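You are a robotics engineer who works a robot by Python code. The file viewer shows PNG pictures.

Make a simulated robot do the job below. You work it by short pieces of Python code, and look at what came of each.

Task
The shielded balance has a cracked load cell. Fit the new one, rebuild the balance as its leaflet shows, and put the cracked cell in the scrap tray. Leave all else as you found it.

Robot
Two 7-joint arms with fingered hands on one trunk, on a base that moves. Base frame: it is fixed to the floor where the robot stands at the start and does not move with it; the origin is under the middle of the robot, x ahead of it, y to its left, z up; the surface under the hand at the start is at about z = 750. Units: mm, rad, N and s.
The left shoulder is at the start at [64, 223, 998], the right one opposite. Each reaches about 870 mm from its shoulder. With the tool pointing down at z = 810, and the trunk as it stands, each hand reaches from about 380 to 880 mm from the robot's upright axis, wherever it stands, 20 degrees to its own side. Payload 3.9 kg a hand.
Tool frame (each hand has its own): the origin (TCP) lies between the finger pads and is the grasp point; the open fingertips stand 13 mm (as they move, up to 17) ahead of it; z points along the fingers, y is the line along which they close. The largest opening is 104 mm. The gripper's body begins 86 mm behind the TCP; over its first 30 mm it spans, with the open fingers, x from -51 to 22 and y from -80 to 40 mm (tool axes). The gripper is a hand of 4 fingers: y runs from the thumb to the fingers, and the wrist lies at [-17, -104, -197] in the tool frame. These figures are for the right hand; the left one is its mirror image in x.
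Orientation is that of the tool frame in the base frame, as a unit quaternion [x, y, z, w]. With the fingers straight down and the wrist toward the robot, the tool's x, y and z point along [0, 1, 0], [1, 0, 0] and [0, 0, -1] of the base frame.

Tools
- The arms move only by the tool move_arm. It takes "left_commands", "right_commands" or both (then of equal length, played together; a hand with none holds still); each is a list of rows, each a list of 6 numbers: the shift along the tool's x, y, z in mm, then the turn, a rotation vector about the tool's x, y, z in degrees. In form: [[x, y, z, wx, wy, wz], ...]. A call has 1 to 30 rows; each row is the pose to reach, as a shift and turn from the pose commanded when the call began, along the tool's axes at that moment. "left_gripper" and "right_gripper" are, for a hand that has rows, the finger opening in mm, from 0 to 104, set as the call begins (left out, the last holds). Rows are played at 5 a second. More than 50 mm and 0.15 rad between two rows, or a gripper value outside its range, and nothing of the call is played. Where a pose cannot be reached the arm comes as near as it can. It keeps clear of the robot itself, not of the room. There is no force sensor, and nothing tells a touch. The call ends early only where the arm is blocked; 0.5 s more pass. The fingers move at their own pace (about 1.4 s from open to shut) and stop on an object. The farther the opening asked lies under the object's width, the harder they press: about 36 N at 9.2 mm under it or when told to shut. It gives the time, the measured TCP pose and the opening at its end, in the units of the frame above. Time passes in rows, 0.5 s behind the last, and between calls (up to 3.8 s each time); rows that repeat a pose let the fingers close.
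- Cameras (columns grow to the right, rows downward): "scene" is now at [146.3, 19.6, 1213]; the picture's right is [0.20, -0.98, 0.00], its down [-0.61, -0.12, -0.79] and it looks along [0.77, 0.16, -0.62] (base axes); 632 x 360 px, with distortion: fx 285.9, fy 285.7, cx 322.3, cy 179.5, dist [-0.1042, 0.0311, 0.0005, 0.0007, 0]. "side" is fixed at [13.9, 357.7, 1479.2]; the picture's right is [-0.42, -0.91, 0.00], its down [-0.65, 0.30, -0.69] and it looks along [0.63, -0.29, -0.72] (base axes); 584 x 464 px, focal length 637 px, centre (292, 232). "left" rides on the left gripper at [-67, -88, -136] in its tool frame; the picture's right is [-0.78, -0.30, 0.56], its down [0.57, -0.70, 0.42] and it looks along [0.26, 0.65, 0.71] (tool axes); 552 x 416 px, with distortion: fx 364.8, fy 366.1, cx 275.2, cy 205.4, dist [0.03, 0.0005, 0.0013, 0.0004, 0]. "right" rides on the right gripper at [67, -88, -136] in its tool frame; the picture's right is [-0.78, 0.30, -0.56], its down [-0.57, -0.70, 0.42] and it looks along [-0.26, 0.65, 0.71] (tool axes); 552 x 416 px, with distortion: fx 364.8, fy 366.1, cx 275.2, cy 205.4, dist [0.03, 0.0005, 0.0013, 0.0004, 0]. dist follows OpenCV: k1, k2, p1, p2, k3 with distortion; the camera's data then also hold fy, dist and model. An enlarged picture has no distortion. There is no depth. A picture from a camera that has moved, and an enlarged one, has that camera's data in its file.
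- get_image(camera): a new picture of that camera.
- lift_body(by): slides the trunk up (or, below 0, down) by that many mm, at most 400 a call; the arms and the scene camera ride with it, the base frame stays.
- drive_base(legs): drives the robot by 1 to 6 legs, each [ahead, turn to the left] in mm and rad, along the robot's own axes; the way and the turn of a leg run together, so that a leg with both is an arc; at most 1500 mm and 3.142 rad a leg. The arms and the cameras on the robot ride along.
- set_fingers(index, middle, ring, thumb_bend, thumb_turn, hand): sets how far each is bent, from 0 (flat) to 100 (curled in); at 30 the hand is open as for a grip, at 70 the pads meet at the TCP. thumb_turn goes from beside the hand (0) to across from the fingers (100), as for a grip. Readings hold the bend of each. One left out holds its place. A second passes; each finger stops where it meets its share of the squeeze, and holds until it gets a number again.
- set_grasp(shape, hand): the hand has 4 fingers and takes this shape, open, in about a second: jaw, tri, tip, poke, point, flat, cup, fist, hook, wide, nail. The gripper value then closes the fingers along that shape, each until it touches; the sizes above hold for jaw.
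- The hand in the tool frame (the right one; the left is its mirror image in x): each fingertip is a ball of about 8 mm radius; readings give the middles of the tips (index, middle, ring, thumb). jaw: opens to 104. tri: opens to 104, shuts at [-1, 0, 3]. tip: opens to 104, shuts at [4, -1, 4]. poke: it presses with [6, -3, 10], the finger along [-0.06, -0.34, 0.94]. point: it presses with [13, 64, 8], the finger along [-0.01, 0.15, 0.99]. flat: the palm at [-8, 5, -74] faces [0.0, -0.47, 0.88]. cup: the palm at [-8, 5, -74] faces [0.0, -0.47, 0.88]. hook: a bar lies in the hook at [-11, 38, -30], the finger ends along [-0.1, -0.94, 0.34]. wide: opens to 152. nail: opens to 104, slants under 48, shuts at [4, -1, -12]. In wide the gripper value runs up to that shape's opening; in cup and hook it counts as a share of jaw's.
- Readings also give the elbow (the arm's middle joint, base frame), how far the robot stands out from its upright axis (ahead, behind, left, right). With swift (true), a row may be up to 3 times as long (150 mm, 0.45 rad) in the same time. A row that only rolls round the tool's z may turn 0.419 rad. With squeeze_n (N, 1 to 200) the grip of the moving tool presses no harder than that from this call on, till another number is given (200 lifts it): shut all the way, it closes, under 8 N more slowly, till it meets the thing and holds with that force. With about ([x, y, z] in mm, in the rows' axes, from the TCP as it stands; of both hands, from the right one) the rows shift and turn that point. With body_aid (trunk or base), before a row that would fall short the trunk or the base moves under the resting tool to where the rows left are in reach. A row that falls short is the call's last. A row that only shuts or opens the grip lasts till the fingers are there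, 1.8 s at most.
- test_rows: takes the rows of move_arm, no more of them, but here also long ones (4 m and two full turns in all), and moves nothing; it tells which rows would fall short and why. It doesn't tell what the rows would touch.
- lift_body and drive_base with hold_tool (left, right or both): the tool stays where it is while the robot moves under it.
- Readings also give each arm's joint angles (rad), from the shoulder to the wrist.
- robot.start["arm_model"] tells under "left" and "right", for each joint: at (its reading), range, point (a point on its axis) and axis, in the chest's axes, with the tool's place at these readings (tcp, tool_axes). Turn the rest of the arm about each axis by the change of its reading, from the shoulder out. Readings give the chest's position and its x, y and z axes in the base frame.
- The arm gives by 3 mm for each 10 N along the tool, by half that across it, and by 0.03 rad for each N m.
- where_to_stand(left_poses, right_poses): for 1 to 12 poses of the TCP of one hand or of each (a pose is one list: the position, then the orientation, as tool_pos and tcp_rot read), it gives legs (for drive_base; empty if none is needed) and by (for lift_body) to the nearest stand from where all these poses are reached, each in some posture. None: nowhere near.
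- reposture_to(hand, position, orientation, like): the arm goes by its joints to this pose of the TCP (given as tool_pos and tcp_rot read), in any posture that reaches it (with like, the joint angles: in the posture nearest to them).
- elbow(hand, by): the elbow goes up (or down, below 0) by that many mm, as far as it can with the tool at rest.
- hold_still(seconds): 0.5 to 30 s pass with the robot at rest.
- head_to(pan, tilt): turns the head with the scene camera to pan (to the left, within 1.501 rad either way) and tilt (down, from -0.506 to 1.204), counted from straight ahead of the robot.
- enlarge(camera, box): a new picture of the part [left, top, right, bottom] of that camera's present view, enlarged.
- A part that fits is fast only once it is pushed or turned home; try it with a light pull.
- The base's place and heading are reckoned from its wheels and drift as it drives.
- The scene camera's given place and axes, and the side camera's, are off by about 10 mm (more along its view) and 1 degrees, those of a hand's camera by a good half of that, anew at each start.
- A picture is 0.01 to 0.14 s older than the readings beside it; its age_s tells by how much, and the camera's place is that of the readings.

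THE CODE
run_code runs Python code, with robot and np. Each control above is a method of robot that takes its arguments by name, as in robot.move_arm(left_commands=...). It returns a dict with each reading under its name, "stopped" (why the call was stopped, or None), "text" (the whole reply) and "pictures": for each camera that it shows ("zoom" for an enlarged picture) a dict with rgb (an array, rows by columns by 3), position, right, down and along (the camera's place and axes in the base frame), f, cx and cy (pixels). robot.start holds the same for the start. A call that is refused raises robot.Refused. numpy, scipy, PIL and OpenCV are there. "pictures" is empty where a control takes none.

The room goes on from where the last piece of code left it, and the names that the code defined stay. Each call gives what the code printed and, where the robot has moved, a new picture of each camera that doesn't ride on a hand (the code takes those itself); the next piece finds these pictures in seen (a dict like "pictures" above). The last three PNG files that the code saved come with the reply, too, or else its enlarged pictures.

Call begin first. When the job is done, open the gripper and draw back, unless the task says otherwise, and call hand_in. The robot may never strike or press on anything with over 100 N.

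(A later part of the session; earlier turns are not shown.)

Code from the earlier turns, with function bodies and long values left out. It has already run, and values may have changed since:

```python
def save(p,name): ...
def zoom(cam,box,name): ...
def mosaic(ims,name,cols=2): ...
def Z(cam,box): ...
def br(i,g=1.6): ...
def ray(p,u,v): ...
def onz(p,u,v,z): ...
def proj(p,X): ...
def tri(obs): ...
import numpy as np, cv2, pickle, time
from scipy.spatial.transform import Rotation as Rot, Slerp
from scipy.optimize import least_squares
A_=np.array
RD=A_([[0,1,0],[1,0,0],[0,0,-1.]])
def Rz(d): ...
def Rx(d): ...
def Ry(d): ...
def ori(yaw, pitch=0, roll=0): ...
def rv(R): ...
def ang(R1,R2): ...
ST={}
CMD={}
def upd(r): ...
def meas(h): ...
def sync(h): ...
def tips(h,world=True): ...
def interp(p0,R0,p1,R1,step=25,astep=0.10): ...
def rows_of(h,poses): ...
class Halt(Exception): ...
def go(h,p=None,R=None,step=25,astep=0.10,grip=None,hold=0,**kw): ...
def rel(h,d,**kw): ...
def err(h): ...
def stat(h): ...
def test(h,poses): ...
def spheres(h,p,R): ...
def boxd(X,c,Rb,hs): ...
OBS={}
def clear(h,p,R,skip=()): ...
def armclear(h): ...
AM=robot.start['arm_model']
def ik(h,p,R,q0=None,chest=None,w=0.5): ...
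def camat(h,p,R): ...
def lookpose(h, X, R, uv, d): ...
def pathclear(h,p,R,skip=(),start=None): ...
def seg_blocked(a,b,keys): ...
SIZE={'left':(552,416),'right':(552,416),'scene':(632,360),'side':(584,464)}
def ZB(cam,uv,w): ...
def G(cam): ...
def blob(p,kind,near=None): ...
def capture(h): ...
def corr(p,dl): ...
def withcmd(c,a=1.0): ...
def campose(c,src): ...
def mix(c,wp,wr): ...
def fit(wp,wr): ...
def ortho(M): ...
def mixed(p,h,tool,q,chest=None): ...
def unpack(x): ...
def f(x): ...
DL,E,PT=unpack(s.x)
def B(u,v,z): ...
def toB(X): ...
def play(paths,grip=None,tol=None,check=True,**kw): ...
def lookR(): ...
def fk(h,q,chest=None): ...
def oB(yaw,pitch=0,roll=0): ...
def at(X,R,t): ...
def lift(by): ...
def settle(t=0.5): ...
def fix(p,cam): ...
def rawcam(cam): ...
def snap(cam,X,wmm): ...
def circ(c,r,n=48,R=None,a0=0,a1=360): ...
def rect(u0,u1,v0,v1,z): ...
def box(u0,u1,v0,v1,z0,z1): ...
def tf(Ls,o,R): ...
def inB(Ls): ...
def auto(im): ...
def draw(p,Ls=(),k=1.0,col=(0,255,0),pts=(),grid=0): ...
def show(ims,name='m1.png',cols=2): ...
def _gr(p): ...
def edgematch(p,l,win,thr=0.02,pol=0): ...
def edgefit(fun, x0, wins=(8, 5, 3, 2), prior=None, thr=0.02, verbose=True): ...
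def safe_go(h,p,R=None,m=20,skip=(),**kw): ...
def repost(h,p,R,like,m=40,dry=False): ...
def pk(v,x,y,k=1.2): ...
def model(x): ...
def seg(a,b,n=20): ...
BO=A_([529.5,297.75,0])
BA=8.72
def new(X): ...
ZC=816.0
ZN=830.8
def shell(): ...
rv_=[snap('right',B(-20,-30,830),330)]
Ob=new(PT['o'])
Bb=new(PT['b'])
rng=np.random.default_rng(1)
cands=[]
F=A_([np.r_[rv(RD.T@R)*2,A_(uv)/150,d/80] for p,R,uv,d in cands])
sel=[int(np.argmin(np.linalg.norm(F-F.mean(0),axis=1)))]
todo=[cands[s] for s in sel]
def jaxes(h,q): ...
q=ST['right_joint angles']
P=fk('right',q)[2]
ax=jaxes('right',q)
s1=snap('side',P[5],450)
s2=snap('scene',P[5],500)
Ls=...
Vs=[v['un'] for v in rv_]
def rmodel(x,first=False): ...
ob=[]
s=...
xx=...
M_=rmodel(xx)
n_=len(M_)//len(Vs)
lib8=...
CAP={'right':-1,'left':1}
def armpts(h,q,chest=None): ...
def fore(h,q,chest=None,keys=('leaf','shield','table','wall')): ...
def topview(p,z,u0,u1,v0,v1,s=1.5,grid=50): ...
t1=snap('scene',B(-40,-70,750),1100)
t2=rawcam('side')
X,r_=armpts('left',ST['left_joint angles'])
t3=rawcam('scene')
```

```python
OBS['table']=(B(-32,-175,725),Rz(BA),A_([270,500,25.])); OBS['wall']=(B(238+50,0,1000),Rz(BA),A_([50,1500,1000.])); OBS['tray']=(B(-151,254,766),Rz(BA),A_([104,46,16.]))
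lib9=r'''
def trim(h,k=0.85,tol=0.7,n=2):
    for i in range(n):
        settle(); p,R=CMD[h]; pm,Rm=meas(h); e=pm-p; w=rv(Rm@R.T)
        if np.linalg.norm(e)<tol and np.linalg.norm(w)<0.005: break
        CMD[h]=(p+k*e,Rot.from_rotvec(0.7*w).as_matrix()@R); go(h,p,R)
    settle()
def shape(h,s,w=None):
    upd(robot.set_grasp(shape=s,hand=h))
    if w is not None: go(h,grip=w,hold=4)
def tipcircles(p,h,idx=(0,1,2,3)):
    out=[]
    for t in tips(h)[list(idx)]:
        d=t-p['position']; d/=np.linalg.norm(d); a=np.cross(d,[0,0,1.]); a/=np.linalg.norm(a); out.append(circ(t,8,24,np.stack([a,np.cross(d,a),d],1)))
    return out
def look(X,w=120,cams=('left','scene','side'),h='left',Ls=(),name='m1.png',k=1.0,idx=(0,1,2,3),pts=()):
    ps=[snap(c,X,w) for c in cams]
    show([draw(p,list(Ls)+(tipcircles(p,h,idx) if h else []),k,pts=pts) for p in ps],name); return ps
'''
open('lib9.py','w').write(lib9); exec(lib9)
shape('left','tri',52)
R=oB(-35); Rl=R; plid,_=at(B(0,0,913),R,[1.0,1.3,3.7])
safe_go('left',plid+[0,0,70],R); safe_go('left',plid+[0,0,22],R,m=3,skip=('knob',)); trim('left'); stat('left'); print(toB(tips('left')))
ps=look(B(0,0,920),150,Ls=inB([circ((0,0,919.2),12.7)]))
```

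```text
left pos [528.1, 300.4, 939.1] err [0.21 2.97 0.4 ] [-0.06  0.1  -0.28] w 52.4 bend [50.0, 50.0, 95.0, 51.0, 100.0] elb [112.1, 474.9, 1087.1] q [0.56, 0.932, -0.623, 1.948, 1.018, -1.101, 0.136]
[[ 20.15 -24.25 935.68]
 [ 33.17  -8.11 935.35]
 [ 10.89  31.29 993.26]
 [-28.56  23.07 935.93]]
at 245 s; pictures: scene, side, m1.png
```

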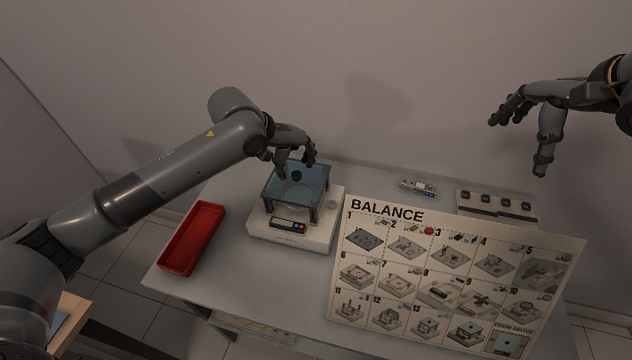

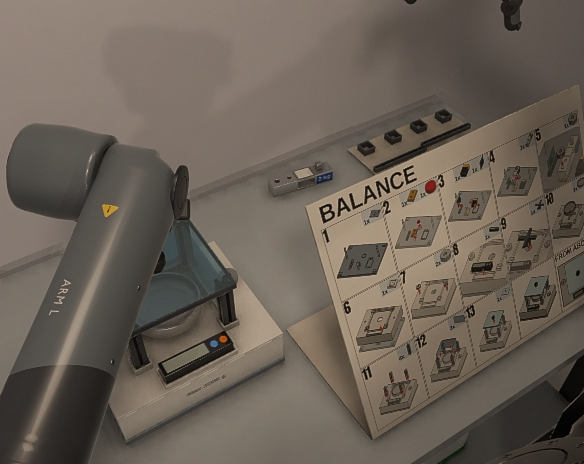

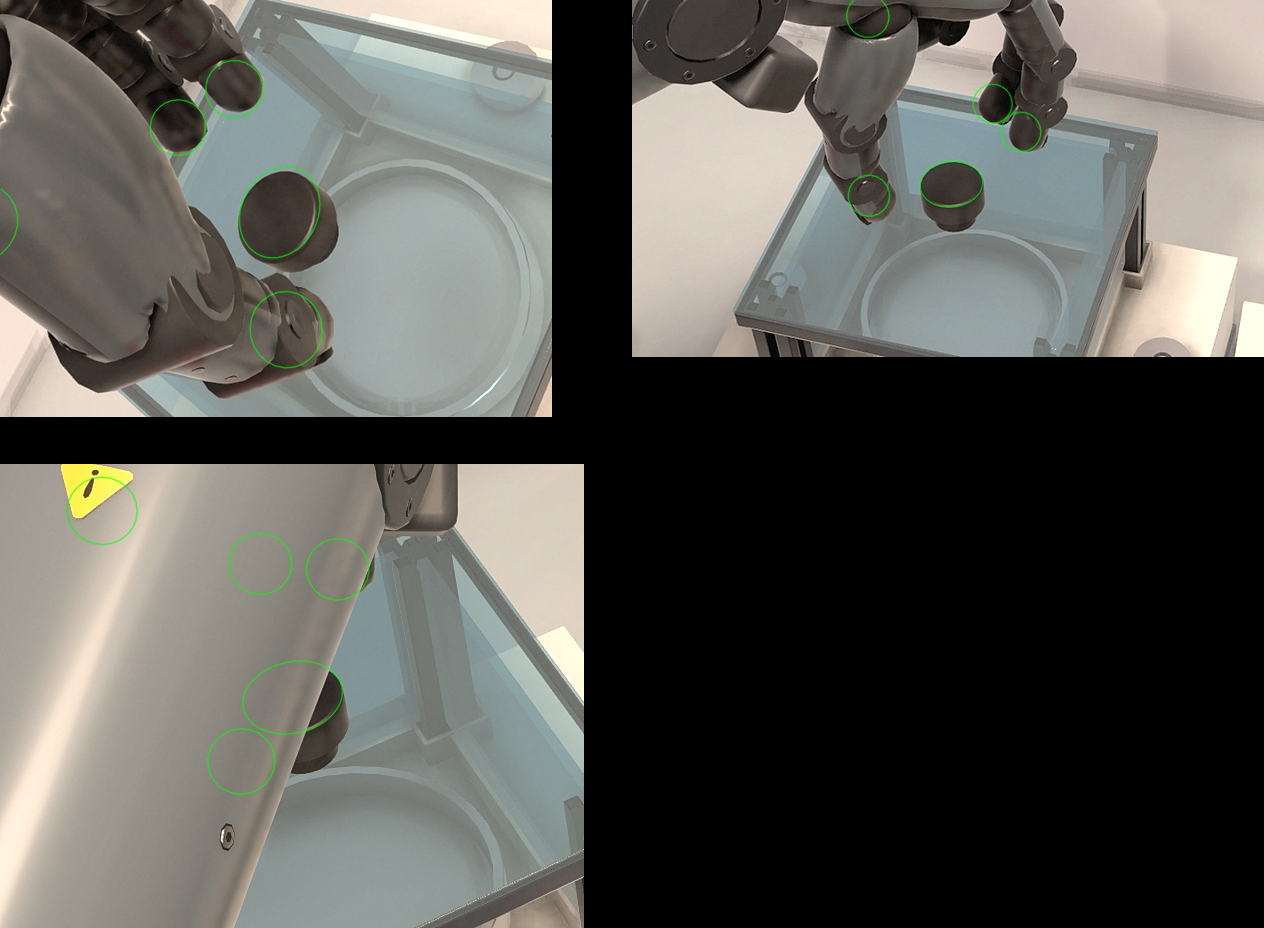

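```python
def knobfit(p,x0=(0,0)):
    def m(x): return [(p,l) for l in inB([circ((x[0],x[1],919.2),12.7,40)])]
    return edgefit(m,x0,wins=(14,6,3),verbose=False)
T=CMD['left'][0].copy(); Rt=CMD['left'][1]
for d in[(0,0,0),(0,0,0),(0,-1,0),(0,-2,0),(0,-3,0),(0,-3,0),(1,-3,0),(2,-3,0),(0,0,0),(0,0,30),(0,0,0),(0,0,0)]:
    r=go('left',T+d); m1=meas('left')[0]-T; settle(); 
    p=snap('left',B(0,0,919),90); k=knobfit(p)
    # true camera position implied by the knob
    truec=p['position']-Rz(BA)@np.r_[k,0]
    nom=corr(camat('left',T,Rt),DL['left'])['position']
    print(d,'read',m1,meas('left')[0]-T,'vision',(truec-nom)[:2],err('left')[1],ST['chest position'],ST['left_joint angles'])
```

```text
(0, 0, 0) read [0.21 2.87 0.4 ] [0.21 2.87 0.4 ] vision [0.71 1.9 ] [-0.06  0.1  -0.28] [0.0, 0.3, 1220.3] [0.56, 0.932, -0.623, 1.948, 1.018, -1.101, 0.136]
(0, 0, 0) read [0.21 2.87 0.4 ] [0.21 2.87 0.4 ] vision [0.71 1.9 ] [-0.06  0.1  -0.28] [0.0, 0.3, 1220.3] [0.56, 0.932, -0.623, 1.948, 1.018, -1.101, 0.136]
(0, -1, 0) read [0.61 0.27 0.8 ] [0.51 0.27 0.7 ] vision [-0.13  1.44] [-0.06  0.1  -0.28] [-0.1, 0.3, 1220.3] [0.559, 0.934, -0.621, 1.951, 1.018, -1.103, 0.138]
(0, -2, 0) read [ 0.41 -0.83  1.5 ] [ 0.41 -0.83  1.4 ] vision [0.52 0.67] [-0.06  0.1  -0.28] [0.0, 0.3, 1220.3] [0.562, 0.932, -0.623, 1.951, 1.018, -1.105, 0.141]
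(0, -3, 0) read [-0.39 -2.03  1.3 ] [-0.39 -2.03  1.2 ] vision [ 1.37 -0.27] [-0.06  0.1  -0.28] [0.0, 0.3, 1220.3] [0.564, 0.929, -0.625, 1.95, 1.014, -1.105, 0.141]
(0, -3, 0) read [-0.39 -2.03  1.2 ] [-0.39 -2.03  1.2 ] vision [ 1.41 -0.27] [-0.06  0.1  -0.28] [0.0, 0.3, 1220.3] [0.564, 0.929, -0.625, 1.95, 1.014, -1.105, 0.141]
(1, -3, 0) read [ 1.21 -2.73  1.7 ] [ 1.01 -2.33  1.6 ] vision [ 1.77 -0.67] [-0.06  0.1  -0.28] [-0.1, 0.4, 1220.3] [0.564, 0.927, -0.627, 1.948, 1.014, -1.105, 0.143]
(2, -3, 0) read [ 2.41 -0.93  1.6 ] [ 2.41 -0.93  1.5 ] vision [ 2.55 -0.28] [-0.06  0.1  -0.28] [0.0, 0.3, 1220.3] [0.567, 0.925, -0.627, 1.944, 1.014, -1.105, 0.14]
(0, 0, 0) read [-0.39  2.07  0.4 ] [-0.19  2.17  0.5 ] vision [0.33 2.53] [-0.06  0.1  -0.28] [0.0, 0.3, 1220.3] [0.559, 0.934, -0.621, 1.948, 1.019, -1.101, 0.134]
(0, 0, 30) read [ 0.31  0.97 31.  ] [ 0.31  0.97 30.8 ] vision [0.05 2.4 ] [-0.06  0.1  -0.28] [0.0, 0.4, 1220.3] [0.595, 0.955, -0.586, 1.977, 1.065, -1.155, 0.154]
(0, 0, 0) read [1.01 3.17 1.4 ] [1.11 2.77 1.7 ] vision [0.28 2.93] [-0.06  0.1  -0.28] [-0.1, 0.3, 1220.3] [0.559, 0.932, -0.62, 1.948, 1.021, -1.103, 0.134]
(0, 0, 0) read [1.11 2.87 1.7 ] [1.11 2.87 1.7 ] vision [0.25 2.92] [-0.06  0.1  -0.28] [0.0, 0.3, 1220.3] [0.559, 0.932, -0.62, 1.948, 1.021, -1.103, 0.134]
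at 275 s; pictures: scene, side, 395_zoom.png, 400_zoom.png, 404_zoom.png
```

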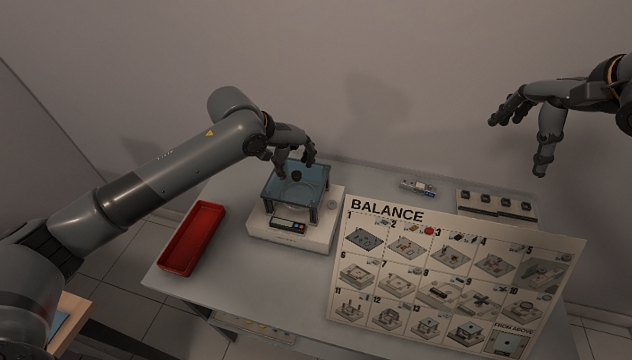

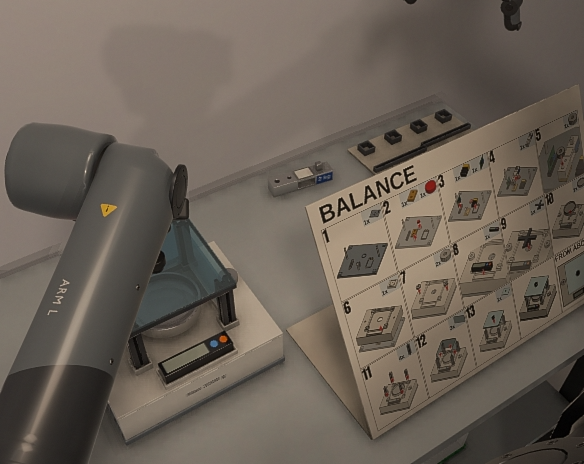

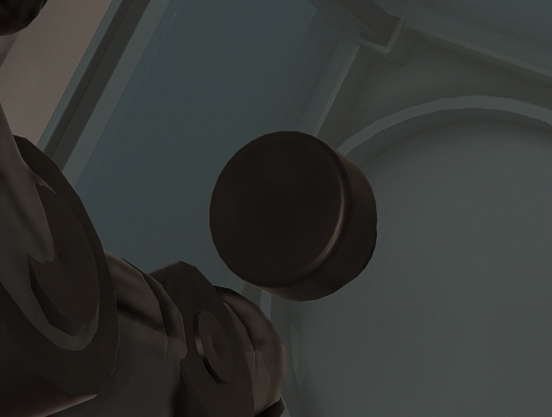

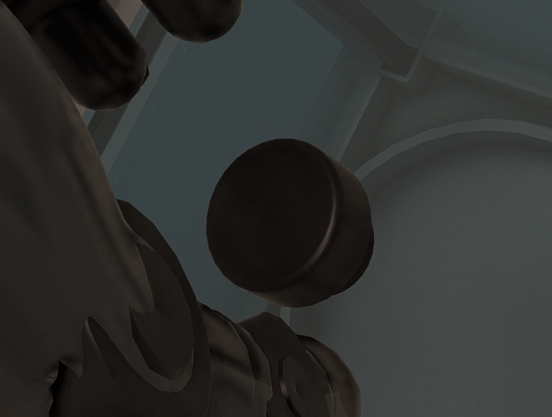

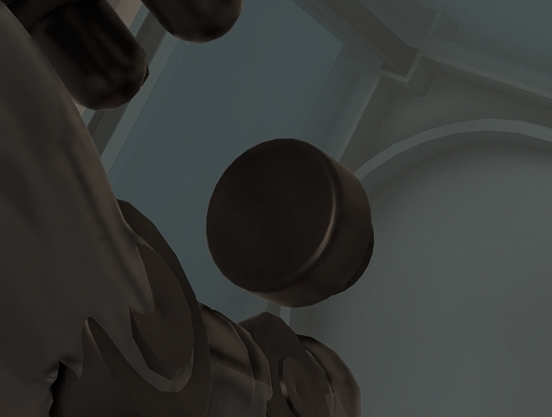

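```python
def trim(h,gains=(0.6,0.4,0.3)):
    for k in gains:
        settle(); p,R=CMD[h]; pm,Rm=meas(h); e=pm-p; w=rv(Rm@R.T)
        CMD[h]=(p+k*e,Rot.from_rotvec(k*w).as_matrix()@R); go(h,p,R)
    settle()
CMD['left']=(CMD['left'][0]+[0.4,2.3,1.0],CMD['left'][1])
go('left',plid,step=8); settle(); stat('left')
go('left',grip=0,hold=6,squeeze_n=18); settle(); stat('left'); print(toB(tips('left')),ST['left_fingertips'])
lid_grip=meas('left')
rel('left',[0,0,12],step=3); settle(); stat('left')
ps=look(B(0,0,900),260,cams=('left','scene'),Ls=inB(rect(-70,70,-70,70,911)),k=1.2)
```

```text
left pos [526.1, 297.3, 917.1] err [-1.79 -0.13  0.4 ] [-0.06  0.1  -0.28] w 52.4 bend [50.0, 50.0, 95.0, 51.0, 100.0] elb [108.5, 471.7, 1075.6] q [0.532, 0.911, -0.646, 1.925, 0.981, -1.063, 0.126]
left pos [526.1, 297.2, 916.8] err [-1.79 -0.23  0.1 ] [-0.06  0.1  -0.28] w 15.6 bend [64.0, 64.0, 100.0, 63.0, 100.0] elb [108.5, 471.7, 1075.6] q [0.531, 0.911, -0.646, 1.925, 0.981, -1.063, 0.126]
[[  3.44 -15.57 912.8 ]
 [ 16.66  -0.17 912.96]
 [  9.85  27.82 980.25]
 [-17.1   10.11 913.82]] [[-8.7, 14.6, 4.0], [11.5, 16.5, 3.8], [30.3, -5.3, -63.5], [0.4, -17.0, 3.0]]
left pos [527.2, 294.8, 928.2] err [-0.69 -2.63 -0.5 ] [-0.06  0.1  -0.28] w 15.6 bend [64.0, 63.0, 100.0, 63.0, 100.0] elb [113.2, 470.8, 1083.1] q [0.545, 0.92, -0.634, 1.943, 0.995, -1.086, 0.136]
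at 287 s; pictures: scene, side, m1.png
```

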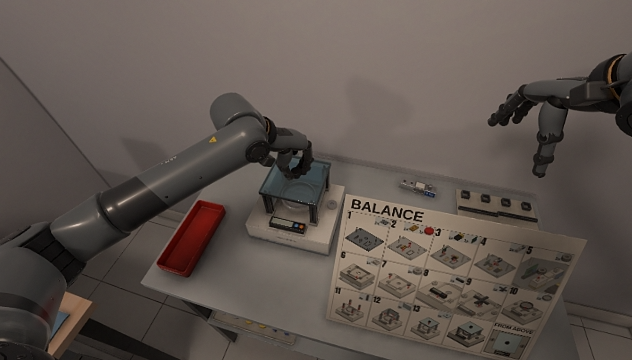

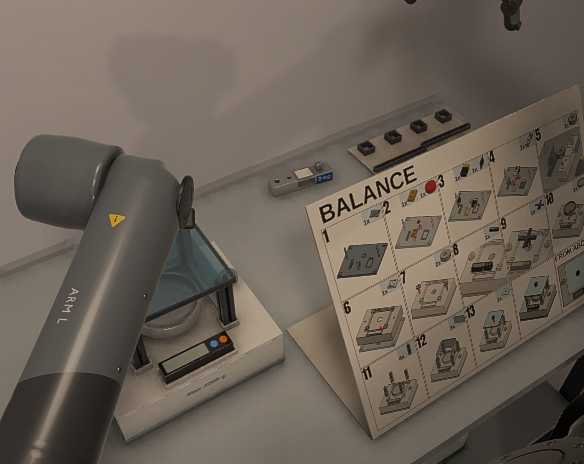

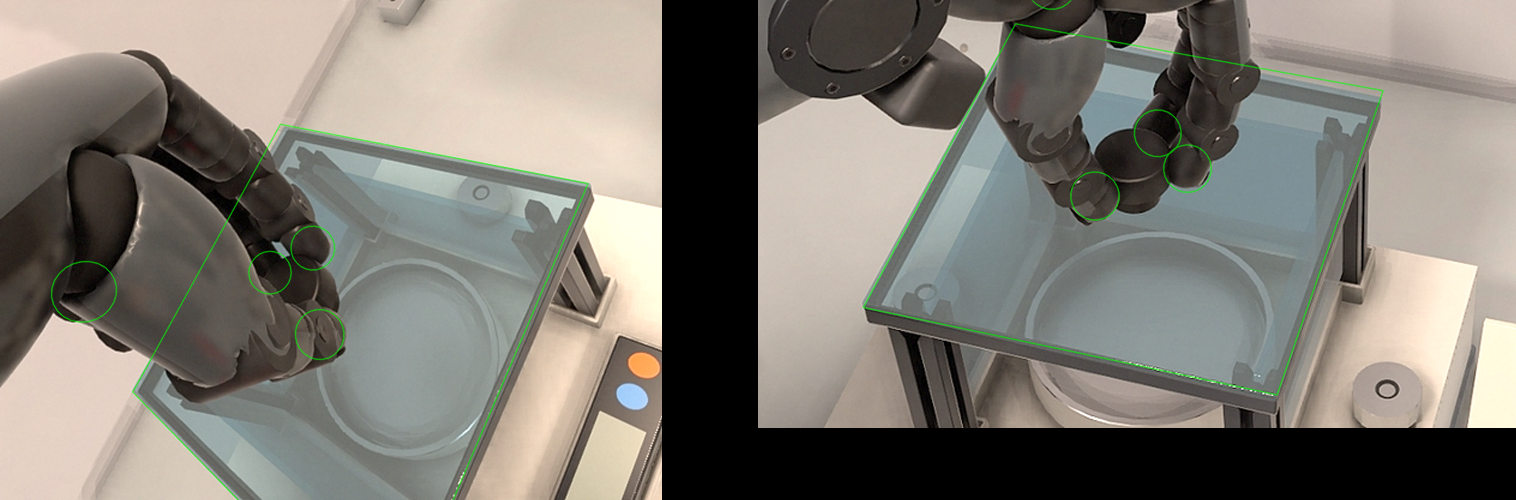

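```python
rel('left',[0,0,35],step=10)
LIDP=(62,232)
d=Rz(BA)@[LIDP[0],LIDP[1],0]
go('left',plid+d+[0,0,47],step=20)
go('left',plid+d+[0,0,-134],step=15); settle(); stat('left'); print(ST['chest position'])
ps=look(B(*LIDP,760),260,cams=('left','scene','side'),Ls=inB(rect(LIDP[0]-70,LIDP[0]+70,LIDP[1]-70,LIDP[1]+70,899-134)),k=1.1)
```

```text
left pos [551.8, 535.0, 782.8] err [-2.2  -1.15  0.1 ] [-0.06  0.1  -0.28] w 15.3 bend [65.0, 64.0, 100.0, 63.0, 100.0] elb [162.7, 443.3, 1076.6] q [0.691, 0.745, -0.504, 0.873, 1.454, -0.962, -0.906]
[0.0, 0.5, 1220.0]
at 300 s; pictures: scene, side, m1.png
```

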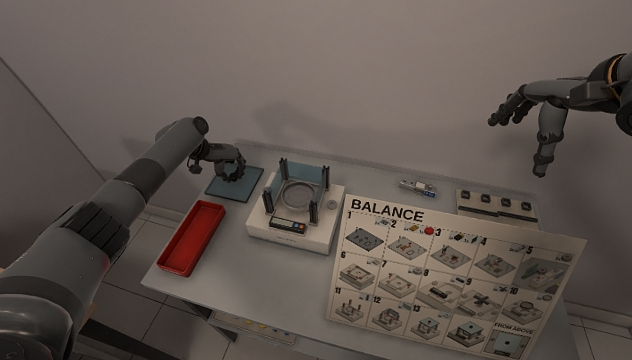

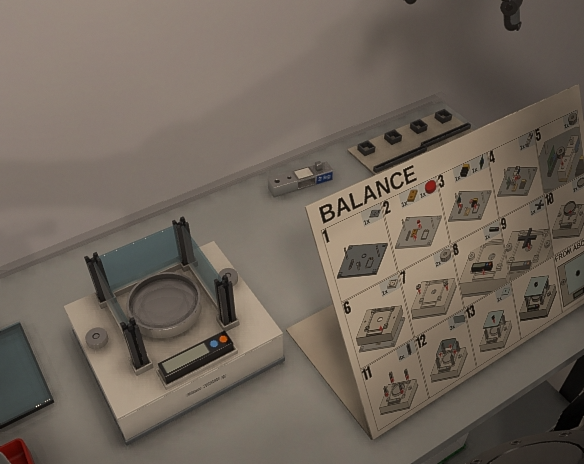

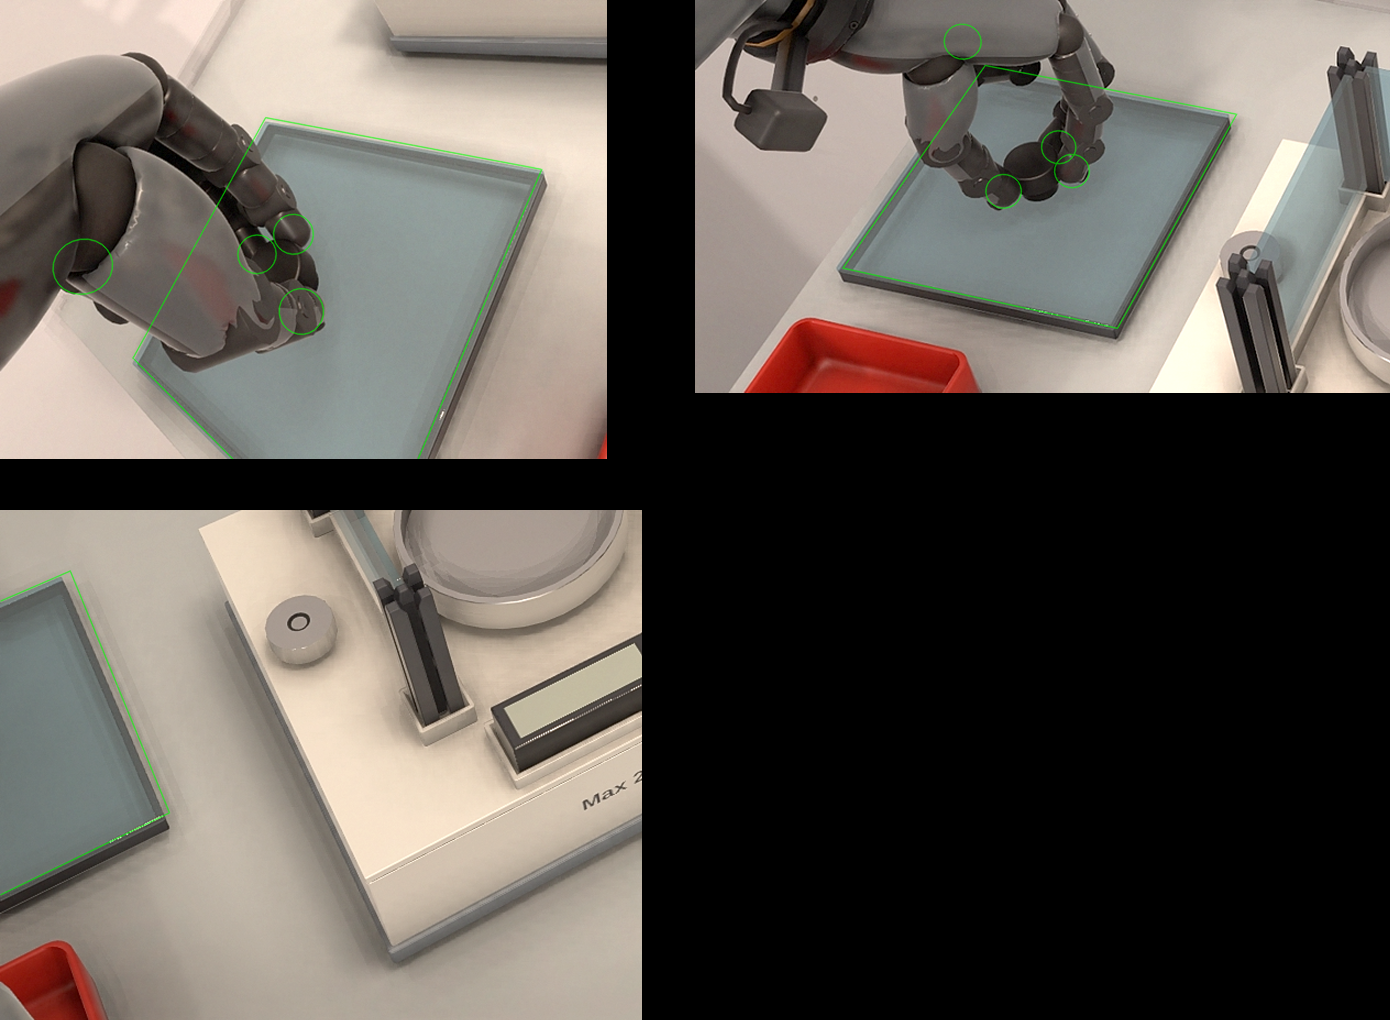

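```python
lib10=r'''
def shift(p0,p1,X,half=40,srch=50):
    a=cv2.cvtColor(np.asarray(p0['rgb']).astype(np.uint8),cv2.COLOR_RGB2GRAY).astype(np.float32); b=cv2.cvtColor(np.asarray(p1['rgb']).astype(np.uint8),cv2.COLOR_RGB2GRAY).astype(np.float32)
    x,y=np.round(proj(p0,X)).astype(int); t=a[max(0,y-half):y+half,max(0,x-half):x+half]; x0=max(0,x-half-srch); y0=max(0,y-half-srch)
    m=cv2.matchTemplate(b[y0:y+half+srch,x0:x+half+srch],t,cv2.TM_CCOEFF_NORMED); j,i=np.unravel_index(m.argmax(),m.shape)
    def sub(l,c,r): return 0.5*(l-r)/(l-2*c+r-1e-9)
    dx=sub(*m[j,i-1:i+2]) if 0<i<m.shape[1]-1 else 0; dy=sub(*m[j-1:j+2,i]) if 0<j<m.shape[0]-1 else 0
    d=(A_(X)-p0['position'])@p0['along']
    return (A_([x0+i+dx-max(0,x-half),y0+j+dy-max(0,y-half)])-[p1['cx']-p0['cx'],p1['cy']-p0['cy']])*d/p0['f'],float(m.max())
def fixedcam(cam,X,wmm):
    r=rawcam(cam); X=A_(X,float); d=(X-r['position'])@r['along']; W,H=SIZE[cam]; w=min(W,max(W/6.0,wmm*r['f']/d)); uv=proj(r,X)
    return lambda: fix(ZB(cam,uv,w),cam)
'''
open('lib10.py','w').write(lib10); exec(lib10)
X=B(LIDP[0]-70,LIDP[1]-70,760); cam=fixedcam('side',X,120); p0=cam()
for k in range(7):
    rel('left',[0,0,-1.5]); settle(); p1=cam(); s_,c=shift(p0,p1,X); print(round(CMD['left'][0][2],1),ST['left_tool_pos'],s_,round(c,2)); p0=p1
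    if k>1 and s_[1]<0.25: break
save({'rgb':auto(p1['rgb'])},'z1.png')
```

```text
781.2 [553.0, 535.7, 782.2] [ 0.55 -0.22] 0.98
779.7 [553.0, 537.2, 780.1] [-0.29  0.17] 0.98
778.2 [553.1, 536.8, 778.7] [ 1.15 -0.06] 0.97
at 308 s; pictures: scene, side, z1.png
```

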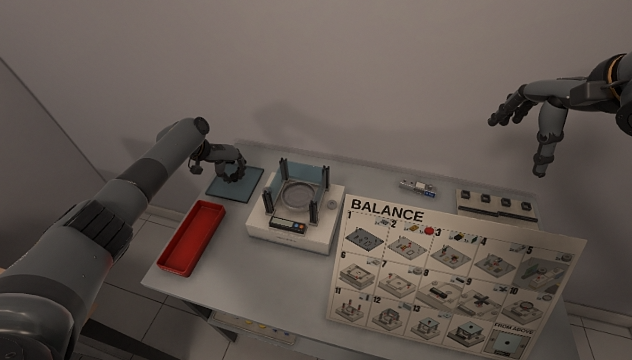

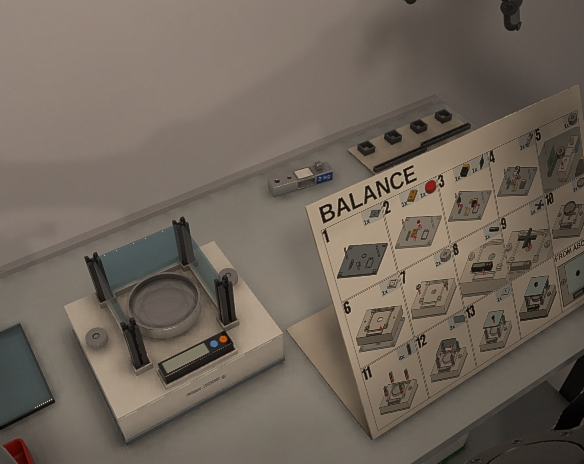

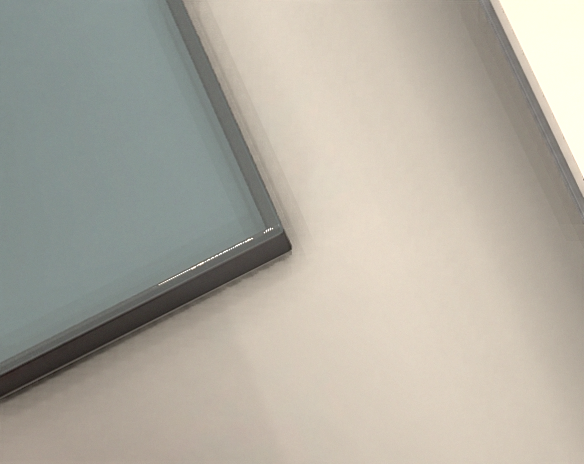

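```python
ps=[snap(c,B(*LIDP,760),230) for c in('left','scene','side')]
def pose6(x): return B(*x[:3]),Rz(BA)@Rot.from_rotvec(np.radians(x[3:6])).as_matrix()
def lidm(x):
    o,R=pose6(x); h=70.1; t=x[6]
    top={'f':seg((-h,-h,0),(-h,h,0)),'r':seg((-h,-h,0),(h,-h,0)),'b':seg((h,-h,0),(h,h,0)),'l':seg((-h,h,0),(h,h,0)),'fb':seg((-h,-h,-t),(-h,h,-t)),'rb':seg((-h,-h,-t),(h,-h,-t)),'lb':seg((-h,h,-t),(h,h,-t))}
    out=[]
    for p,ks in zip(ps,(('r','b','fb'),('fb','b','l','rb'),('fb','r','b'))): out+=[(p,top[k]@R.T+o) for k in ks]
    return out
x=edgefit(lidm,[LIDP[0]-1,LIDP[1],762,0,0,0,7],wins=(10,6,3,2),prior=[5,5,5,3,3,3,2]); print(x)
M_=lidm(x); show([draw(p,[l for q,l in M_ if q is p],1.1) for p in ps]); stat('left')
```

```text
fit n 160 of 210 med px 0.12
[ 61.75 234.96 758.87   0.1    0.29   1.08   6.33]
left pos [553.1, 536.8, 778.7] err [-0.9   0.65  0.5 ] [-0.06  0.1  -0.28] w 15.3 bend [65.0, 64.0, 100.0, 63.0, 100.0] elb [170.8, 439.7, 1080.0] q [0.703, 0.731, -0.506, 0.843, 1.456, -0.958, -0.923]
at 312 s; pictures: m1.png
```

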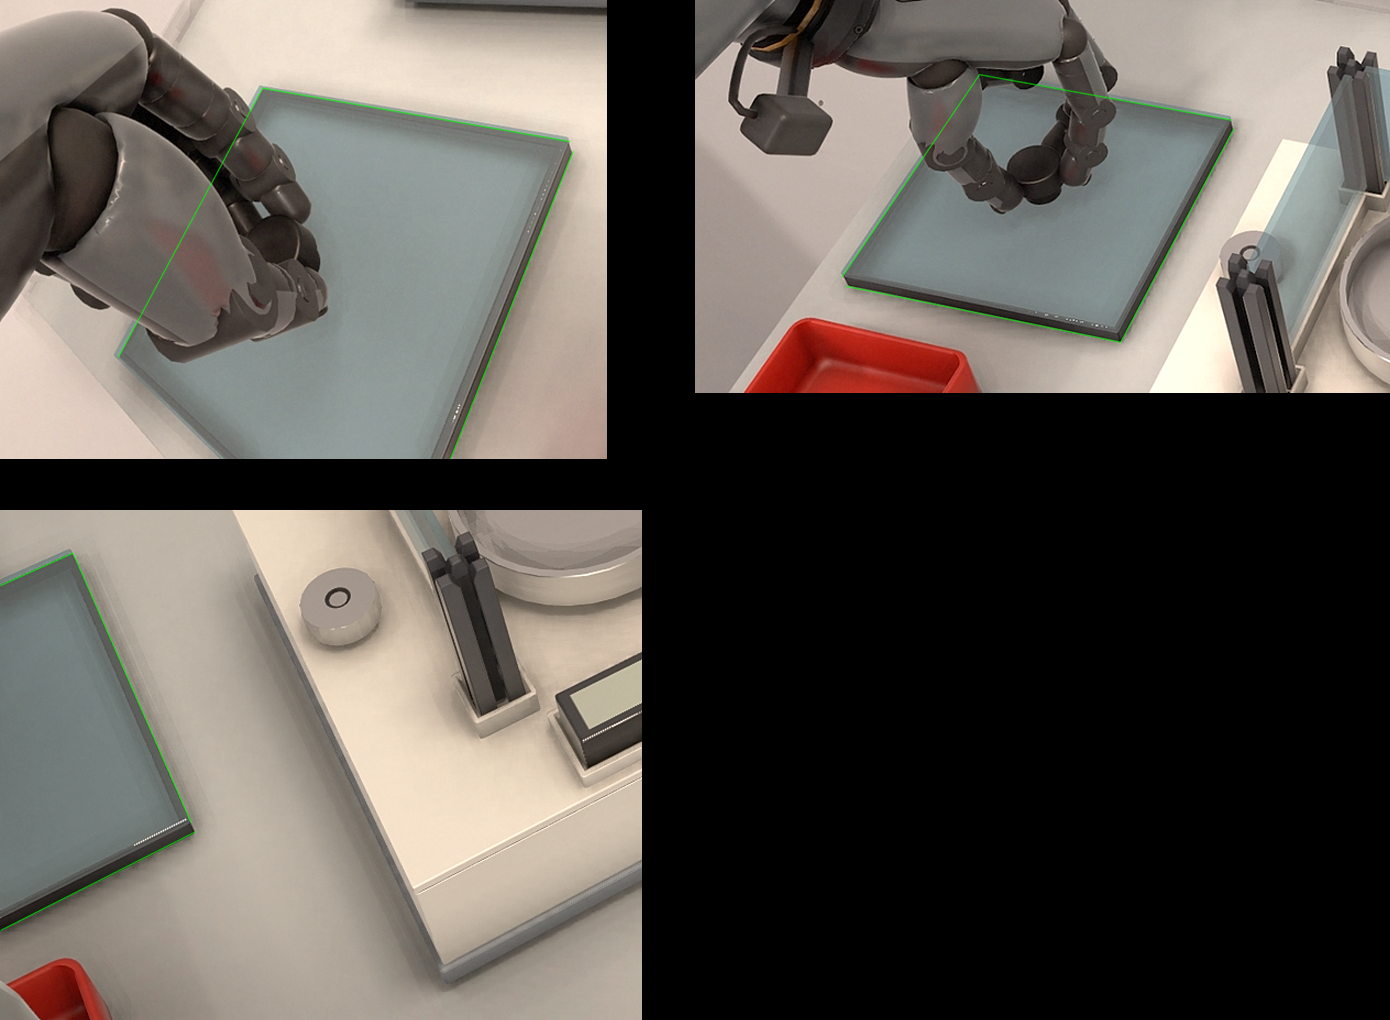

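```python
rel('left',[0,0,-1]); go('left',grip=48,hold=4); lid_park=CMD['left']
p0=cam(); rel('left',[0,0,50],step=10); settle(); p1=cam(); print('lid moved',shift(p0,p1,X))
OBS['lid']=(B(62,235,766),Rz(BA),A_([71,71,16.])); OBS.pop('knob'); OBS['shield']=(B(0,0,856),Rz(BA),A_([67,67,41.]))
rel('left',[0,0,130])
R=oB(-15,0); p=lookpose('left',B(-10,0,835),R,(390,230),290); print(toB(p))
safe_go('left',p,R); settle()
v1=snap('left',B(0,0,840),190); v2=snap('scene',B(0,0,845),220); v3=snap('side',B(0,0,845),190)
show([draw(v,[],1.25) for v in(v1,v2,v3)])
```

```text
lid moved (array([ 0., -0.]), 0.9980879426002502)
[-47.28  62.67 952.33]
at 329 s; pictures: scene, side, m1.png
```

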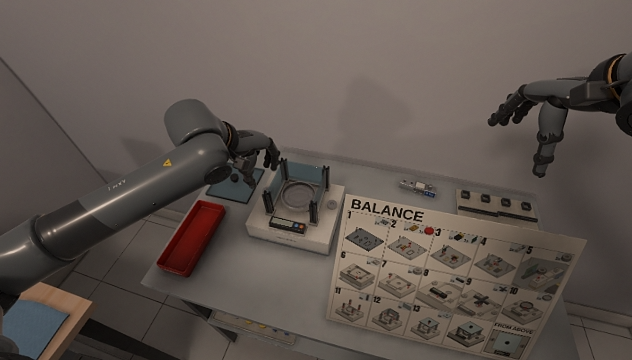

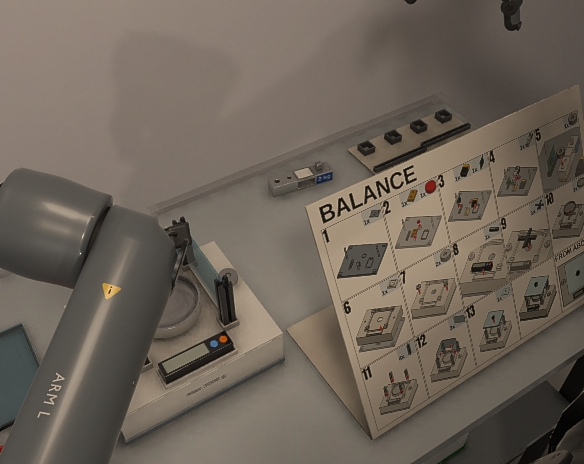

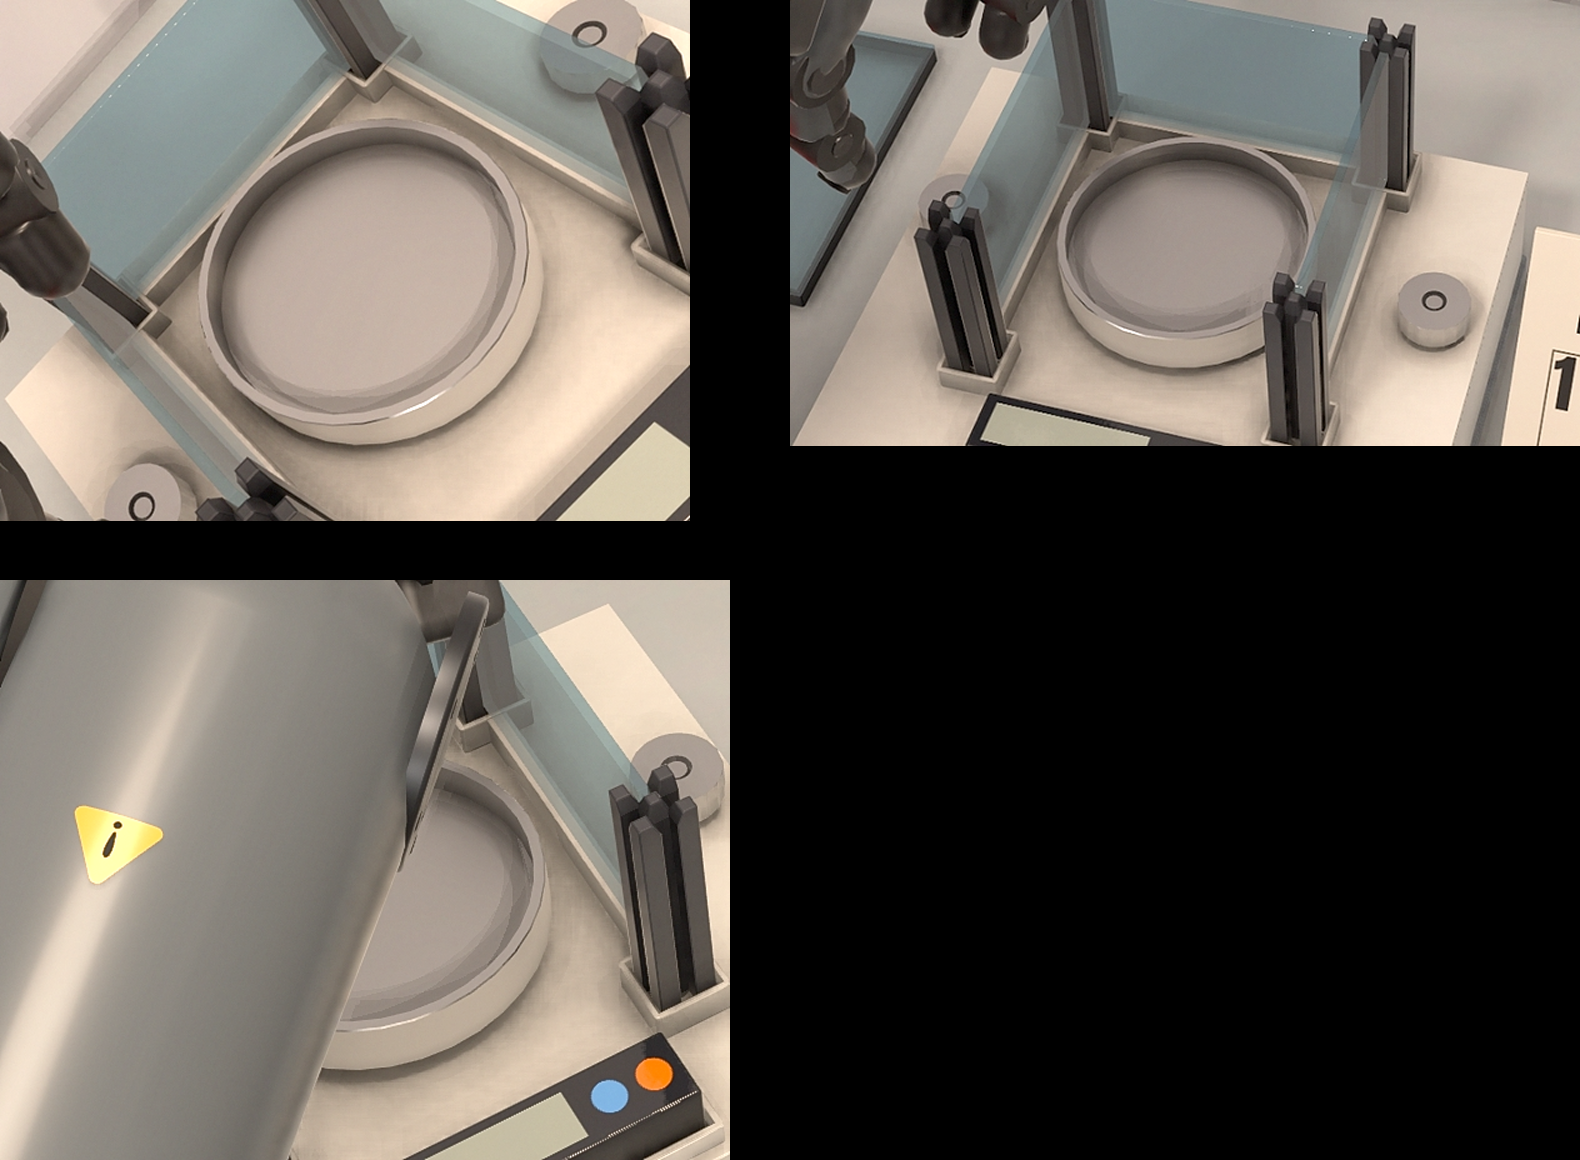

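```python
def panm(x):
    u,v,z,ro,ri,zf,zb=x; out=[]
    for p,a in((v1,0),(v2,25)):
        out+=[(p,l) for l in inB([circ((u,v,z),ro),circ((u,v,z),ri,a0=a-80,a1=a+80),circ((u,v,zb),ro,16,a0=a+130,a1=a+230),circ((u,v,zf),ri,16,a0=a-50,a1=a+50)])]
    out+=[(v3,l) for l in inB([circ((u,v,z),ro,a0=-150,a1=-20),circ((u,v,zb),ro,16,a0=170,a1=240)])]
    return out
x=edgefit(panm,[0,0,843,45.5,42.5,833,828],wins=(10,6,3,2),prior=[2,2,4,2,2,5,5]); print(x); PAN=x
M_=panm(x)
posts=sum([box(a*58-8,a*58+8,b*58-8,b*58+8,826,896)[4:8] for a in(1,-1) for b in(1,-1)],[])+[seg((-52,s*58,893),(52,s*58,893)) for s in(1,-1)]+[seg((58,-52,893),(58,52,893))]
show([draw(p,[l for q,l in M_ if q is p]+inB(posts),1.25) for p in(v1,v2,v3)])
```

```text
fit n 302 of 330 med px 0.37
[  0.11   0.37 839.1   42.96  42.82 839.14 818.23]
at 329 s; pictures: m1.png
```

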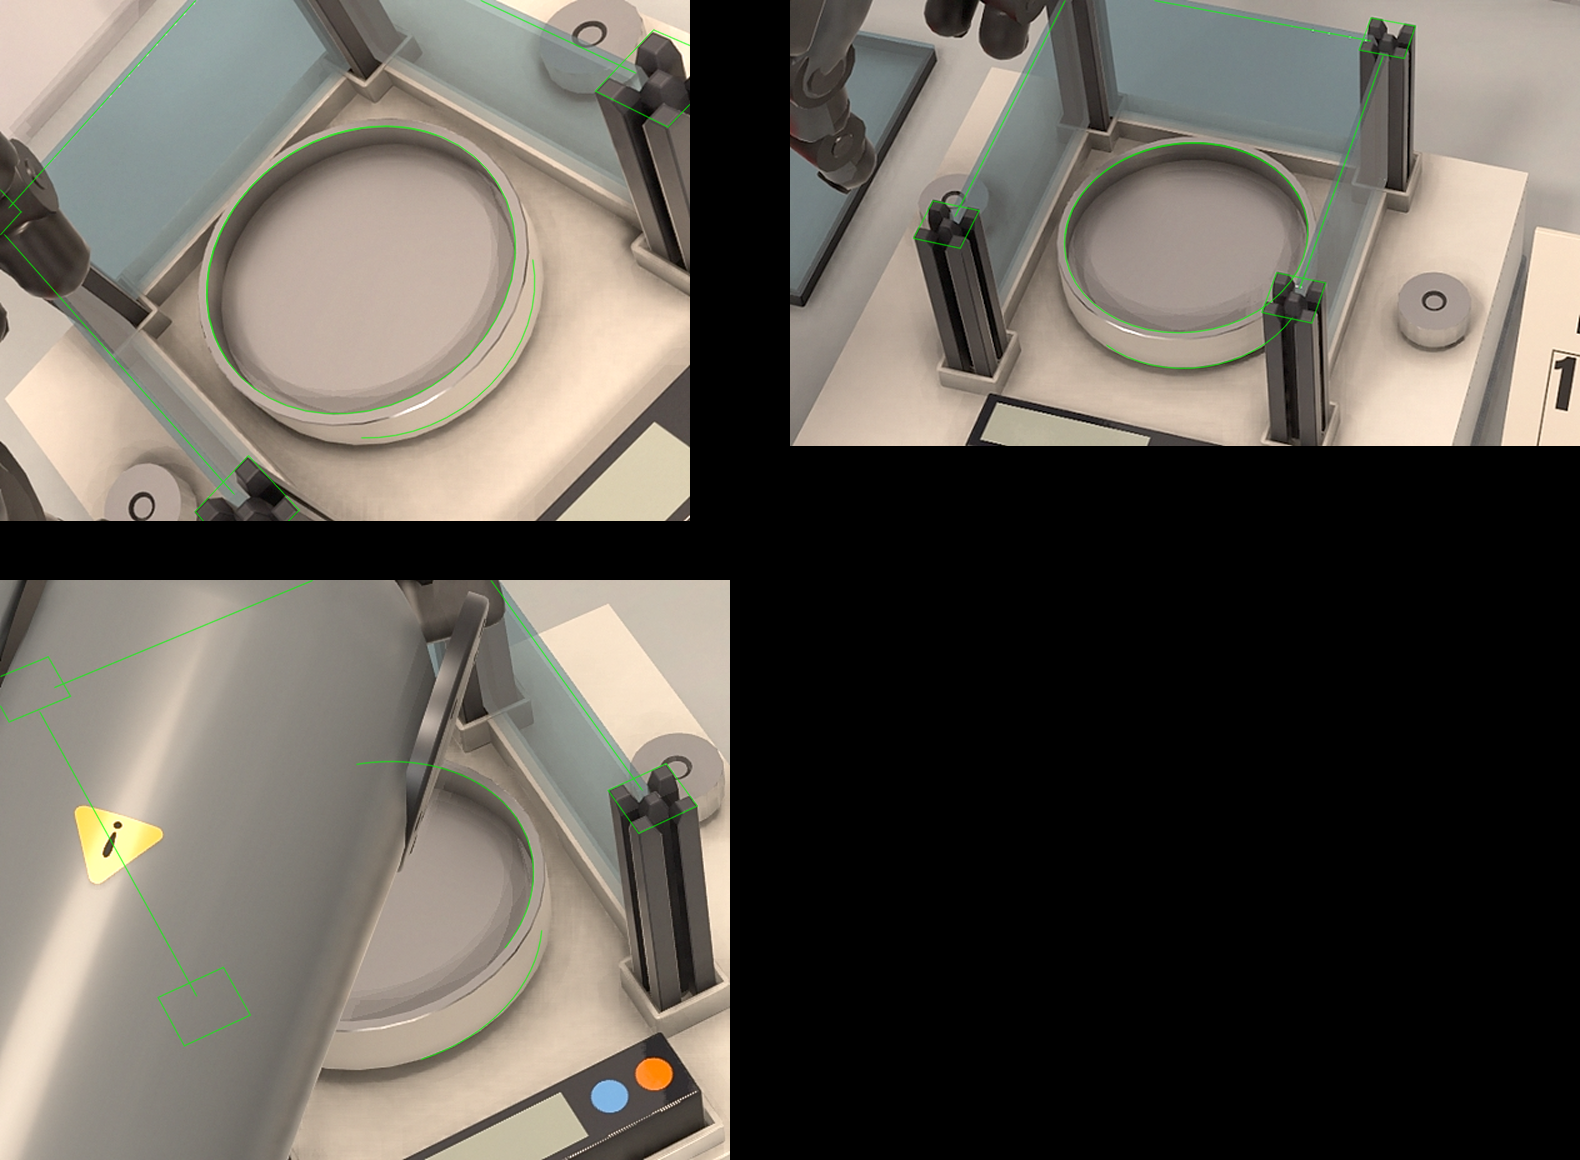

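```python
def planeview(p,o,ex,ey,x0,x1,y0,y1,s=3,grid=10):
    xs,ys=np.meshgrid(np.arange(x0,x1,1/s),np.arange(y0,y1,1/s))
    X=o+xs.ravel()[:,None]*ex+ys.ravel()[:,None]*ey
    uv=proj(p,X).reshape(*xs.shape,2).astype(np.float32)
    im=cv2.remap(auto(p['rgb']),uv[...,0],uv[...,1],cv2.INTER_CUBIC); ov=im.copy()
    if grid:
        for a in np.arange(np.ceil(x0/grid)*grid,x1,grid):
            k=int(round((a-x0)*s)); cv2.line(ov,(k,0),(k,im.shape[0]),(255,0,0) if a==0 else (0,200,255),1)
        for a in np.arange(np.ceil(y0/grid)*grid,y1,grid):
            k=int(round((a-y0)*s)); cv2.line(ov,(0,k),(im.shape[1],k),(255,0,0) if a==0 else (0,200,255),1)
    im=cv2.addWeighted(ov,0.3,im,0.7,0)
    if grid:
        for a in np.arange(np.ceil(x0/grid/2)*grid*2,x1,grid*2): cv2.putText(im,'%g'%a,(int((a-x0)*s)-8,10),0,0.35,(0,0,255),1)
        for a in np.arange(np.ceil(y0/grid/2)*grid*2,y1,grid*2): cv2.putText(im,'%g'%a,(0,int((a-y0)*s)+4),0,0.35,(0,0,255),1)
    return im
upd(robot.head_to(pan=0.3,tilt=0.75))
sc_=rawcam('scene'); P_=B(-40,60,1040); xd=P_+[0,0,30]-sc_['position']; xd/=np.linalg.norm(xd)
zd=A_([0,0,-1.]); zd-=xd*(xd@zd); zd/=np.linalg.norm(zd); R=np.stack([xd,np.cross(zd,xd),zd],1)
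print(R,pathclear('left',P_,R),ik('left',P_,R))
safe_go('left',P_,R); stat('left')
ims=[]
for sh,w in(('tri',98),('tip',98),('tip',34),('tri',34),('tip',22),('nail',20)):
    shape('left',sh,w); settle(); p,Rm=meas('left'); v=snap('scene',p+Rm@[0,-5,-50],330)
    ims.append(planeview(v,p+Rm@[-5,0,0],Rm[:,1],Rm[:,2],-90,90,-130,25,2.6)); print(sh,w,ST['left_fingertips'])
show(ims,'m1.png',3)
```

```text
[[ 0.61  0.63 -0.48]
 [ 0.49 -0.78 -0.39]
 [-0.62  0.   -0.78]] (44.46181023602776, 'shield') (array([ 0.8 ,  0.78, -0.24,  1.32,  1.84, -1.84, -0.34]), np.float64(0.005809489917156641))
left pos [481.3, 349.7, 1039.3] err [ 0.43 -1.29 -0.7 ] [-0.01 -0.17 -0.03] w 47.0 bend [51.0, 52.0, 95.0, 53.0, 100.0] elb [175.1, 464.1, 1133.2] q [0.829, 0.869, -0.37, 1.325, 1.951, -1.761, -0.368]
tri 98 [[-12.3, 55.0, 3.6], [11.1, 57.2, 3.5], [29.9, -7.4, -54.4], [-0.4, -58.7, 2.6]]
tip 98 [[-11.5, 54.7, 4.0], [11.0, -3.3, -44.7], [29.9, -7.4, -54.4], [0.5, -56.7, 1.4]]
tip 34 [[-8.5, 22.5, 4.1], [11.0, -3.3, -44.7], [29.8, -7.3, -53.1], [-0.1, -26.2, 2.6]]
tri 34 [[-8.4, 24.7, 4.4], [11.0, 25.3, 4.9], [30.3, -7.3, -54.0], [0.0, -26.8, 2.8]]
tip 22 [[-8.1, 17.2, 4.1], [11.2, -3.0, -46.2], [30.3, -7.3, -54.0], [0.7, -19.5, 1.9]]
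nail 20 [[-9.1, 17.5, -11.7], [11.1, -4.1, -45.6], [30.3, -7.3, -54.0], [-1.1, -17.4, -13.5]]
at 366 s; pictures: scene, side, m1.png
```

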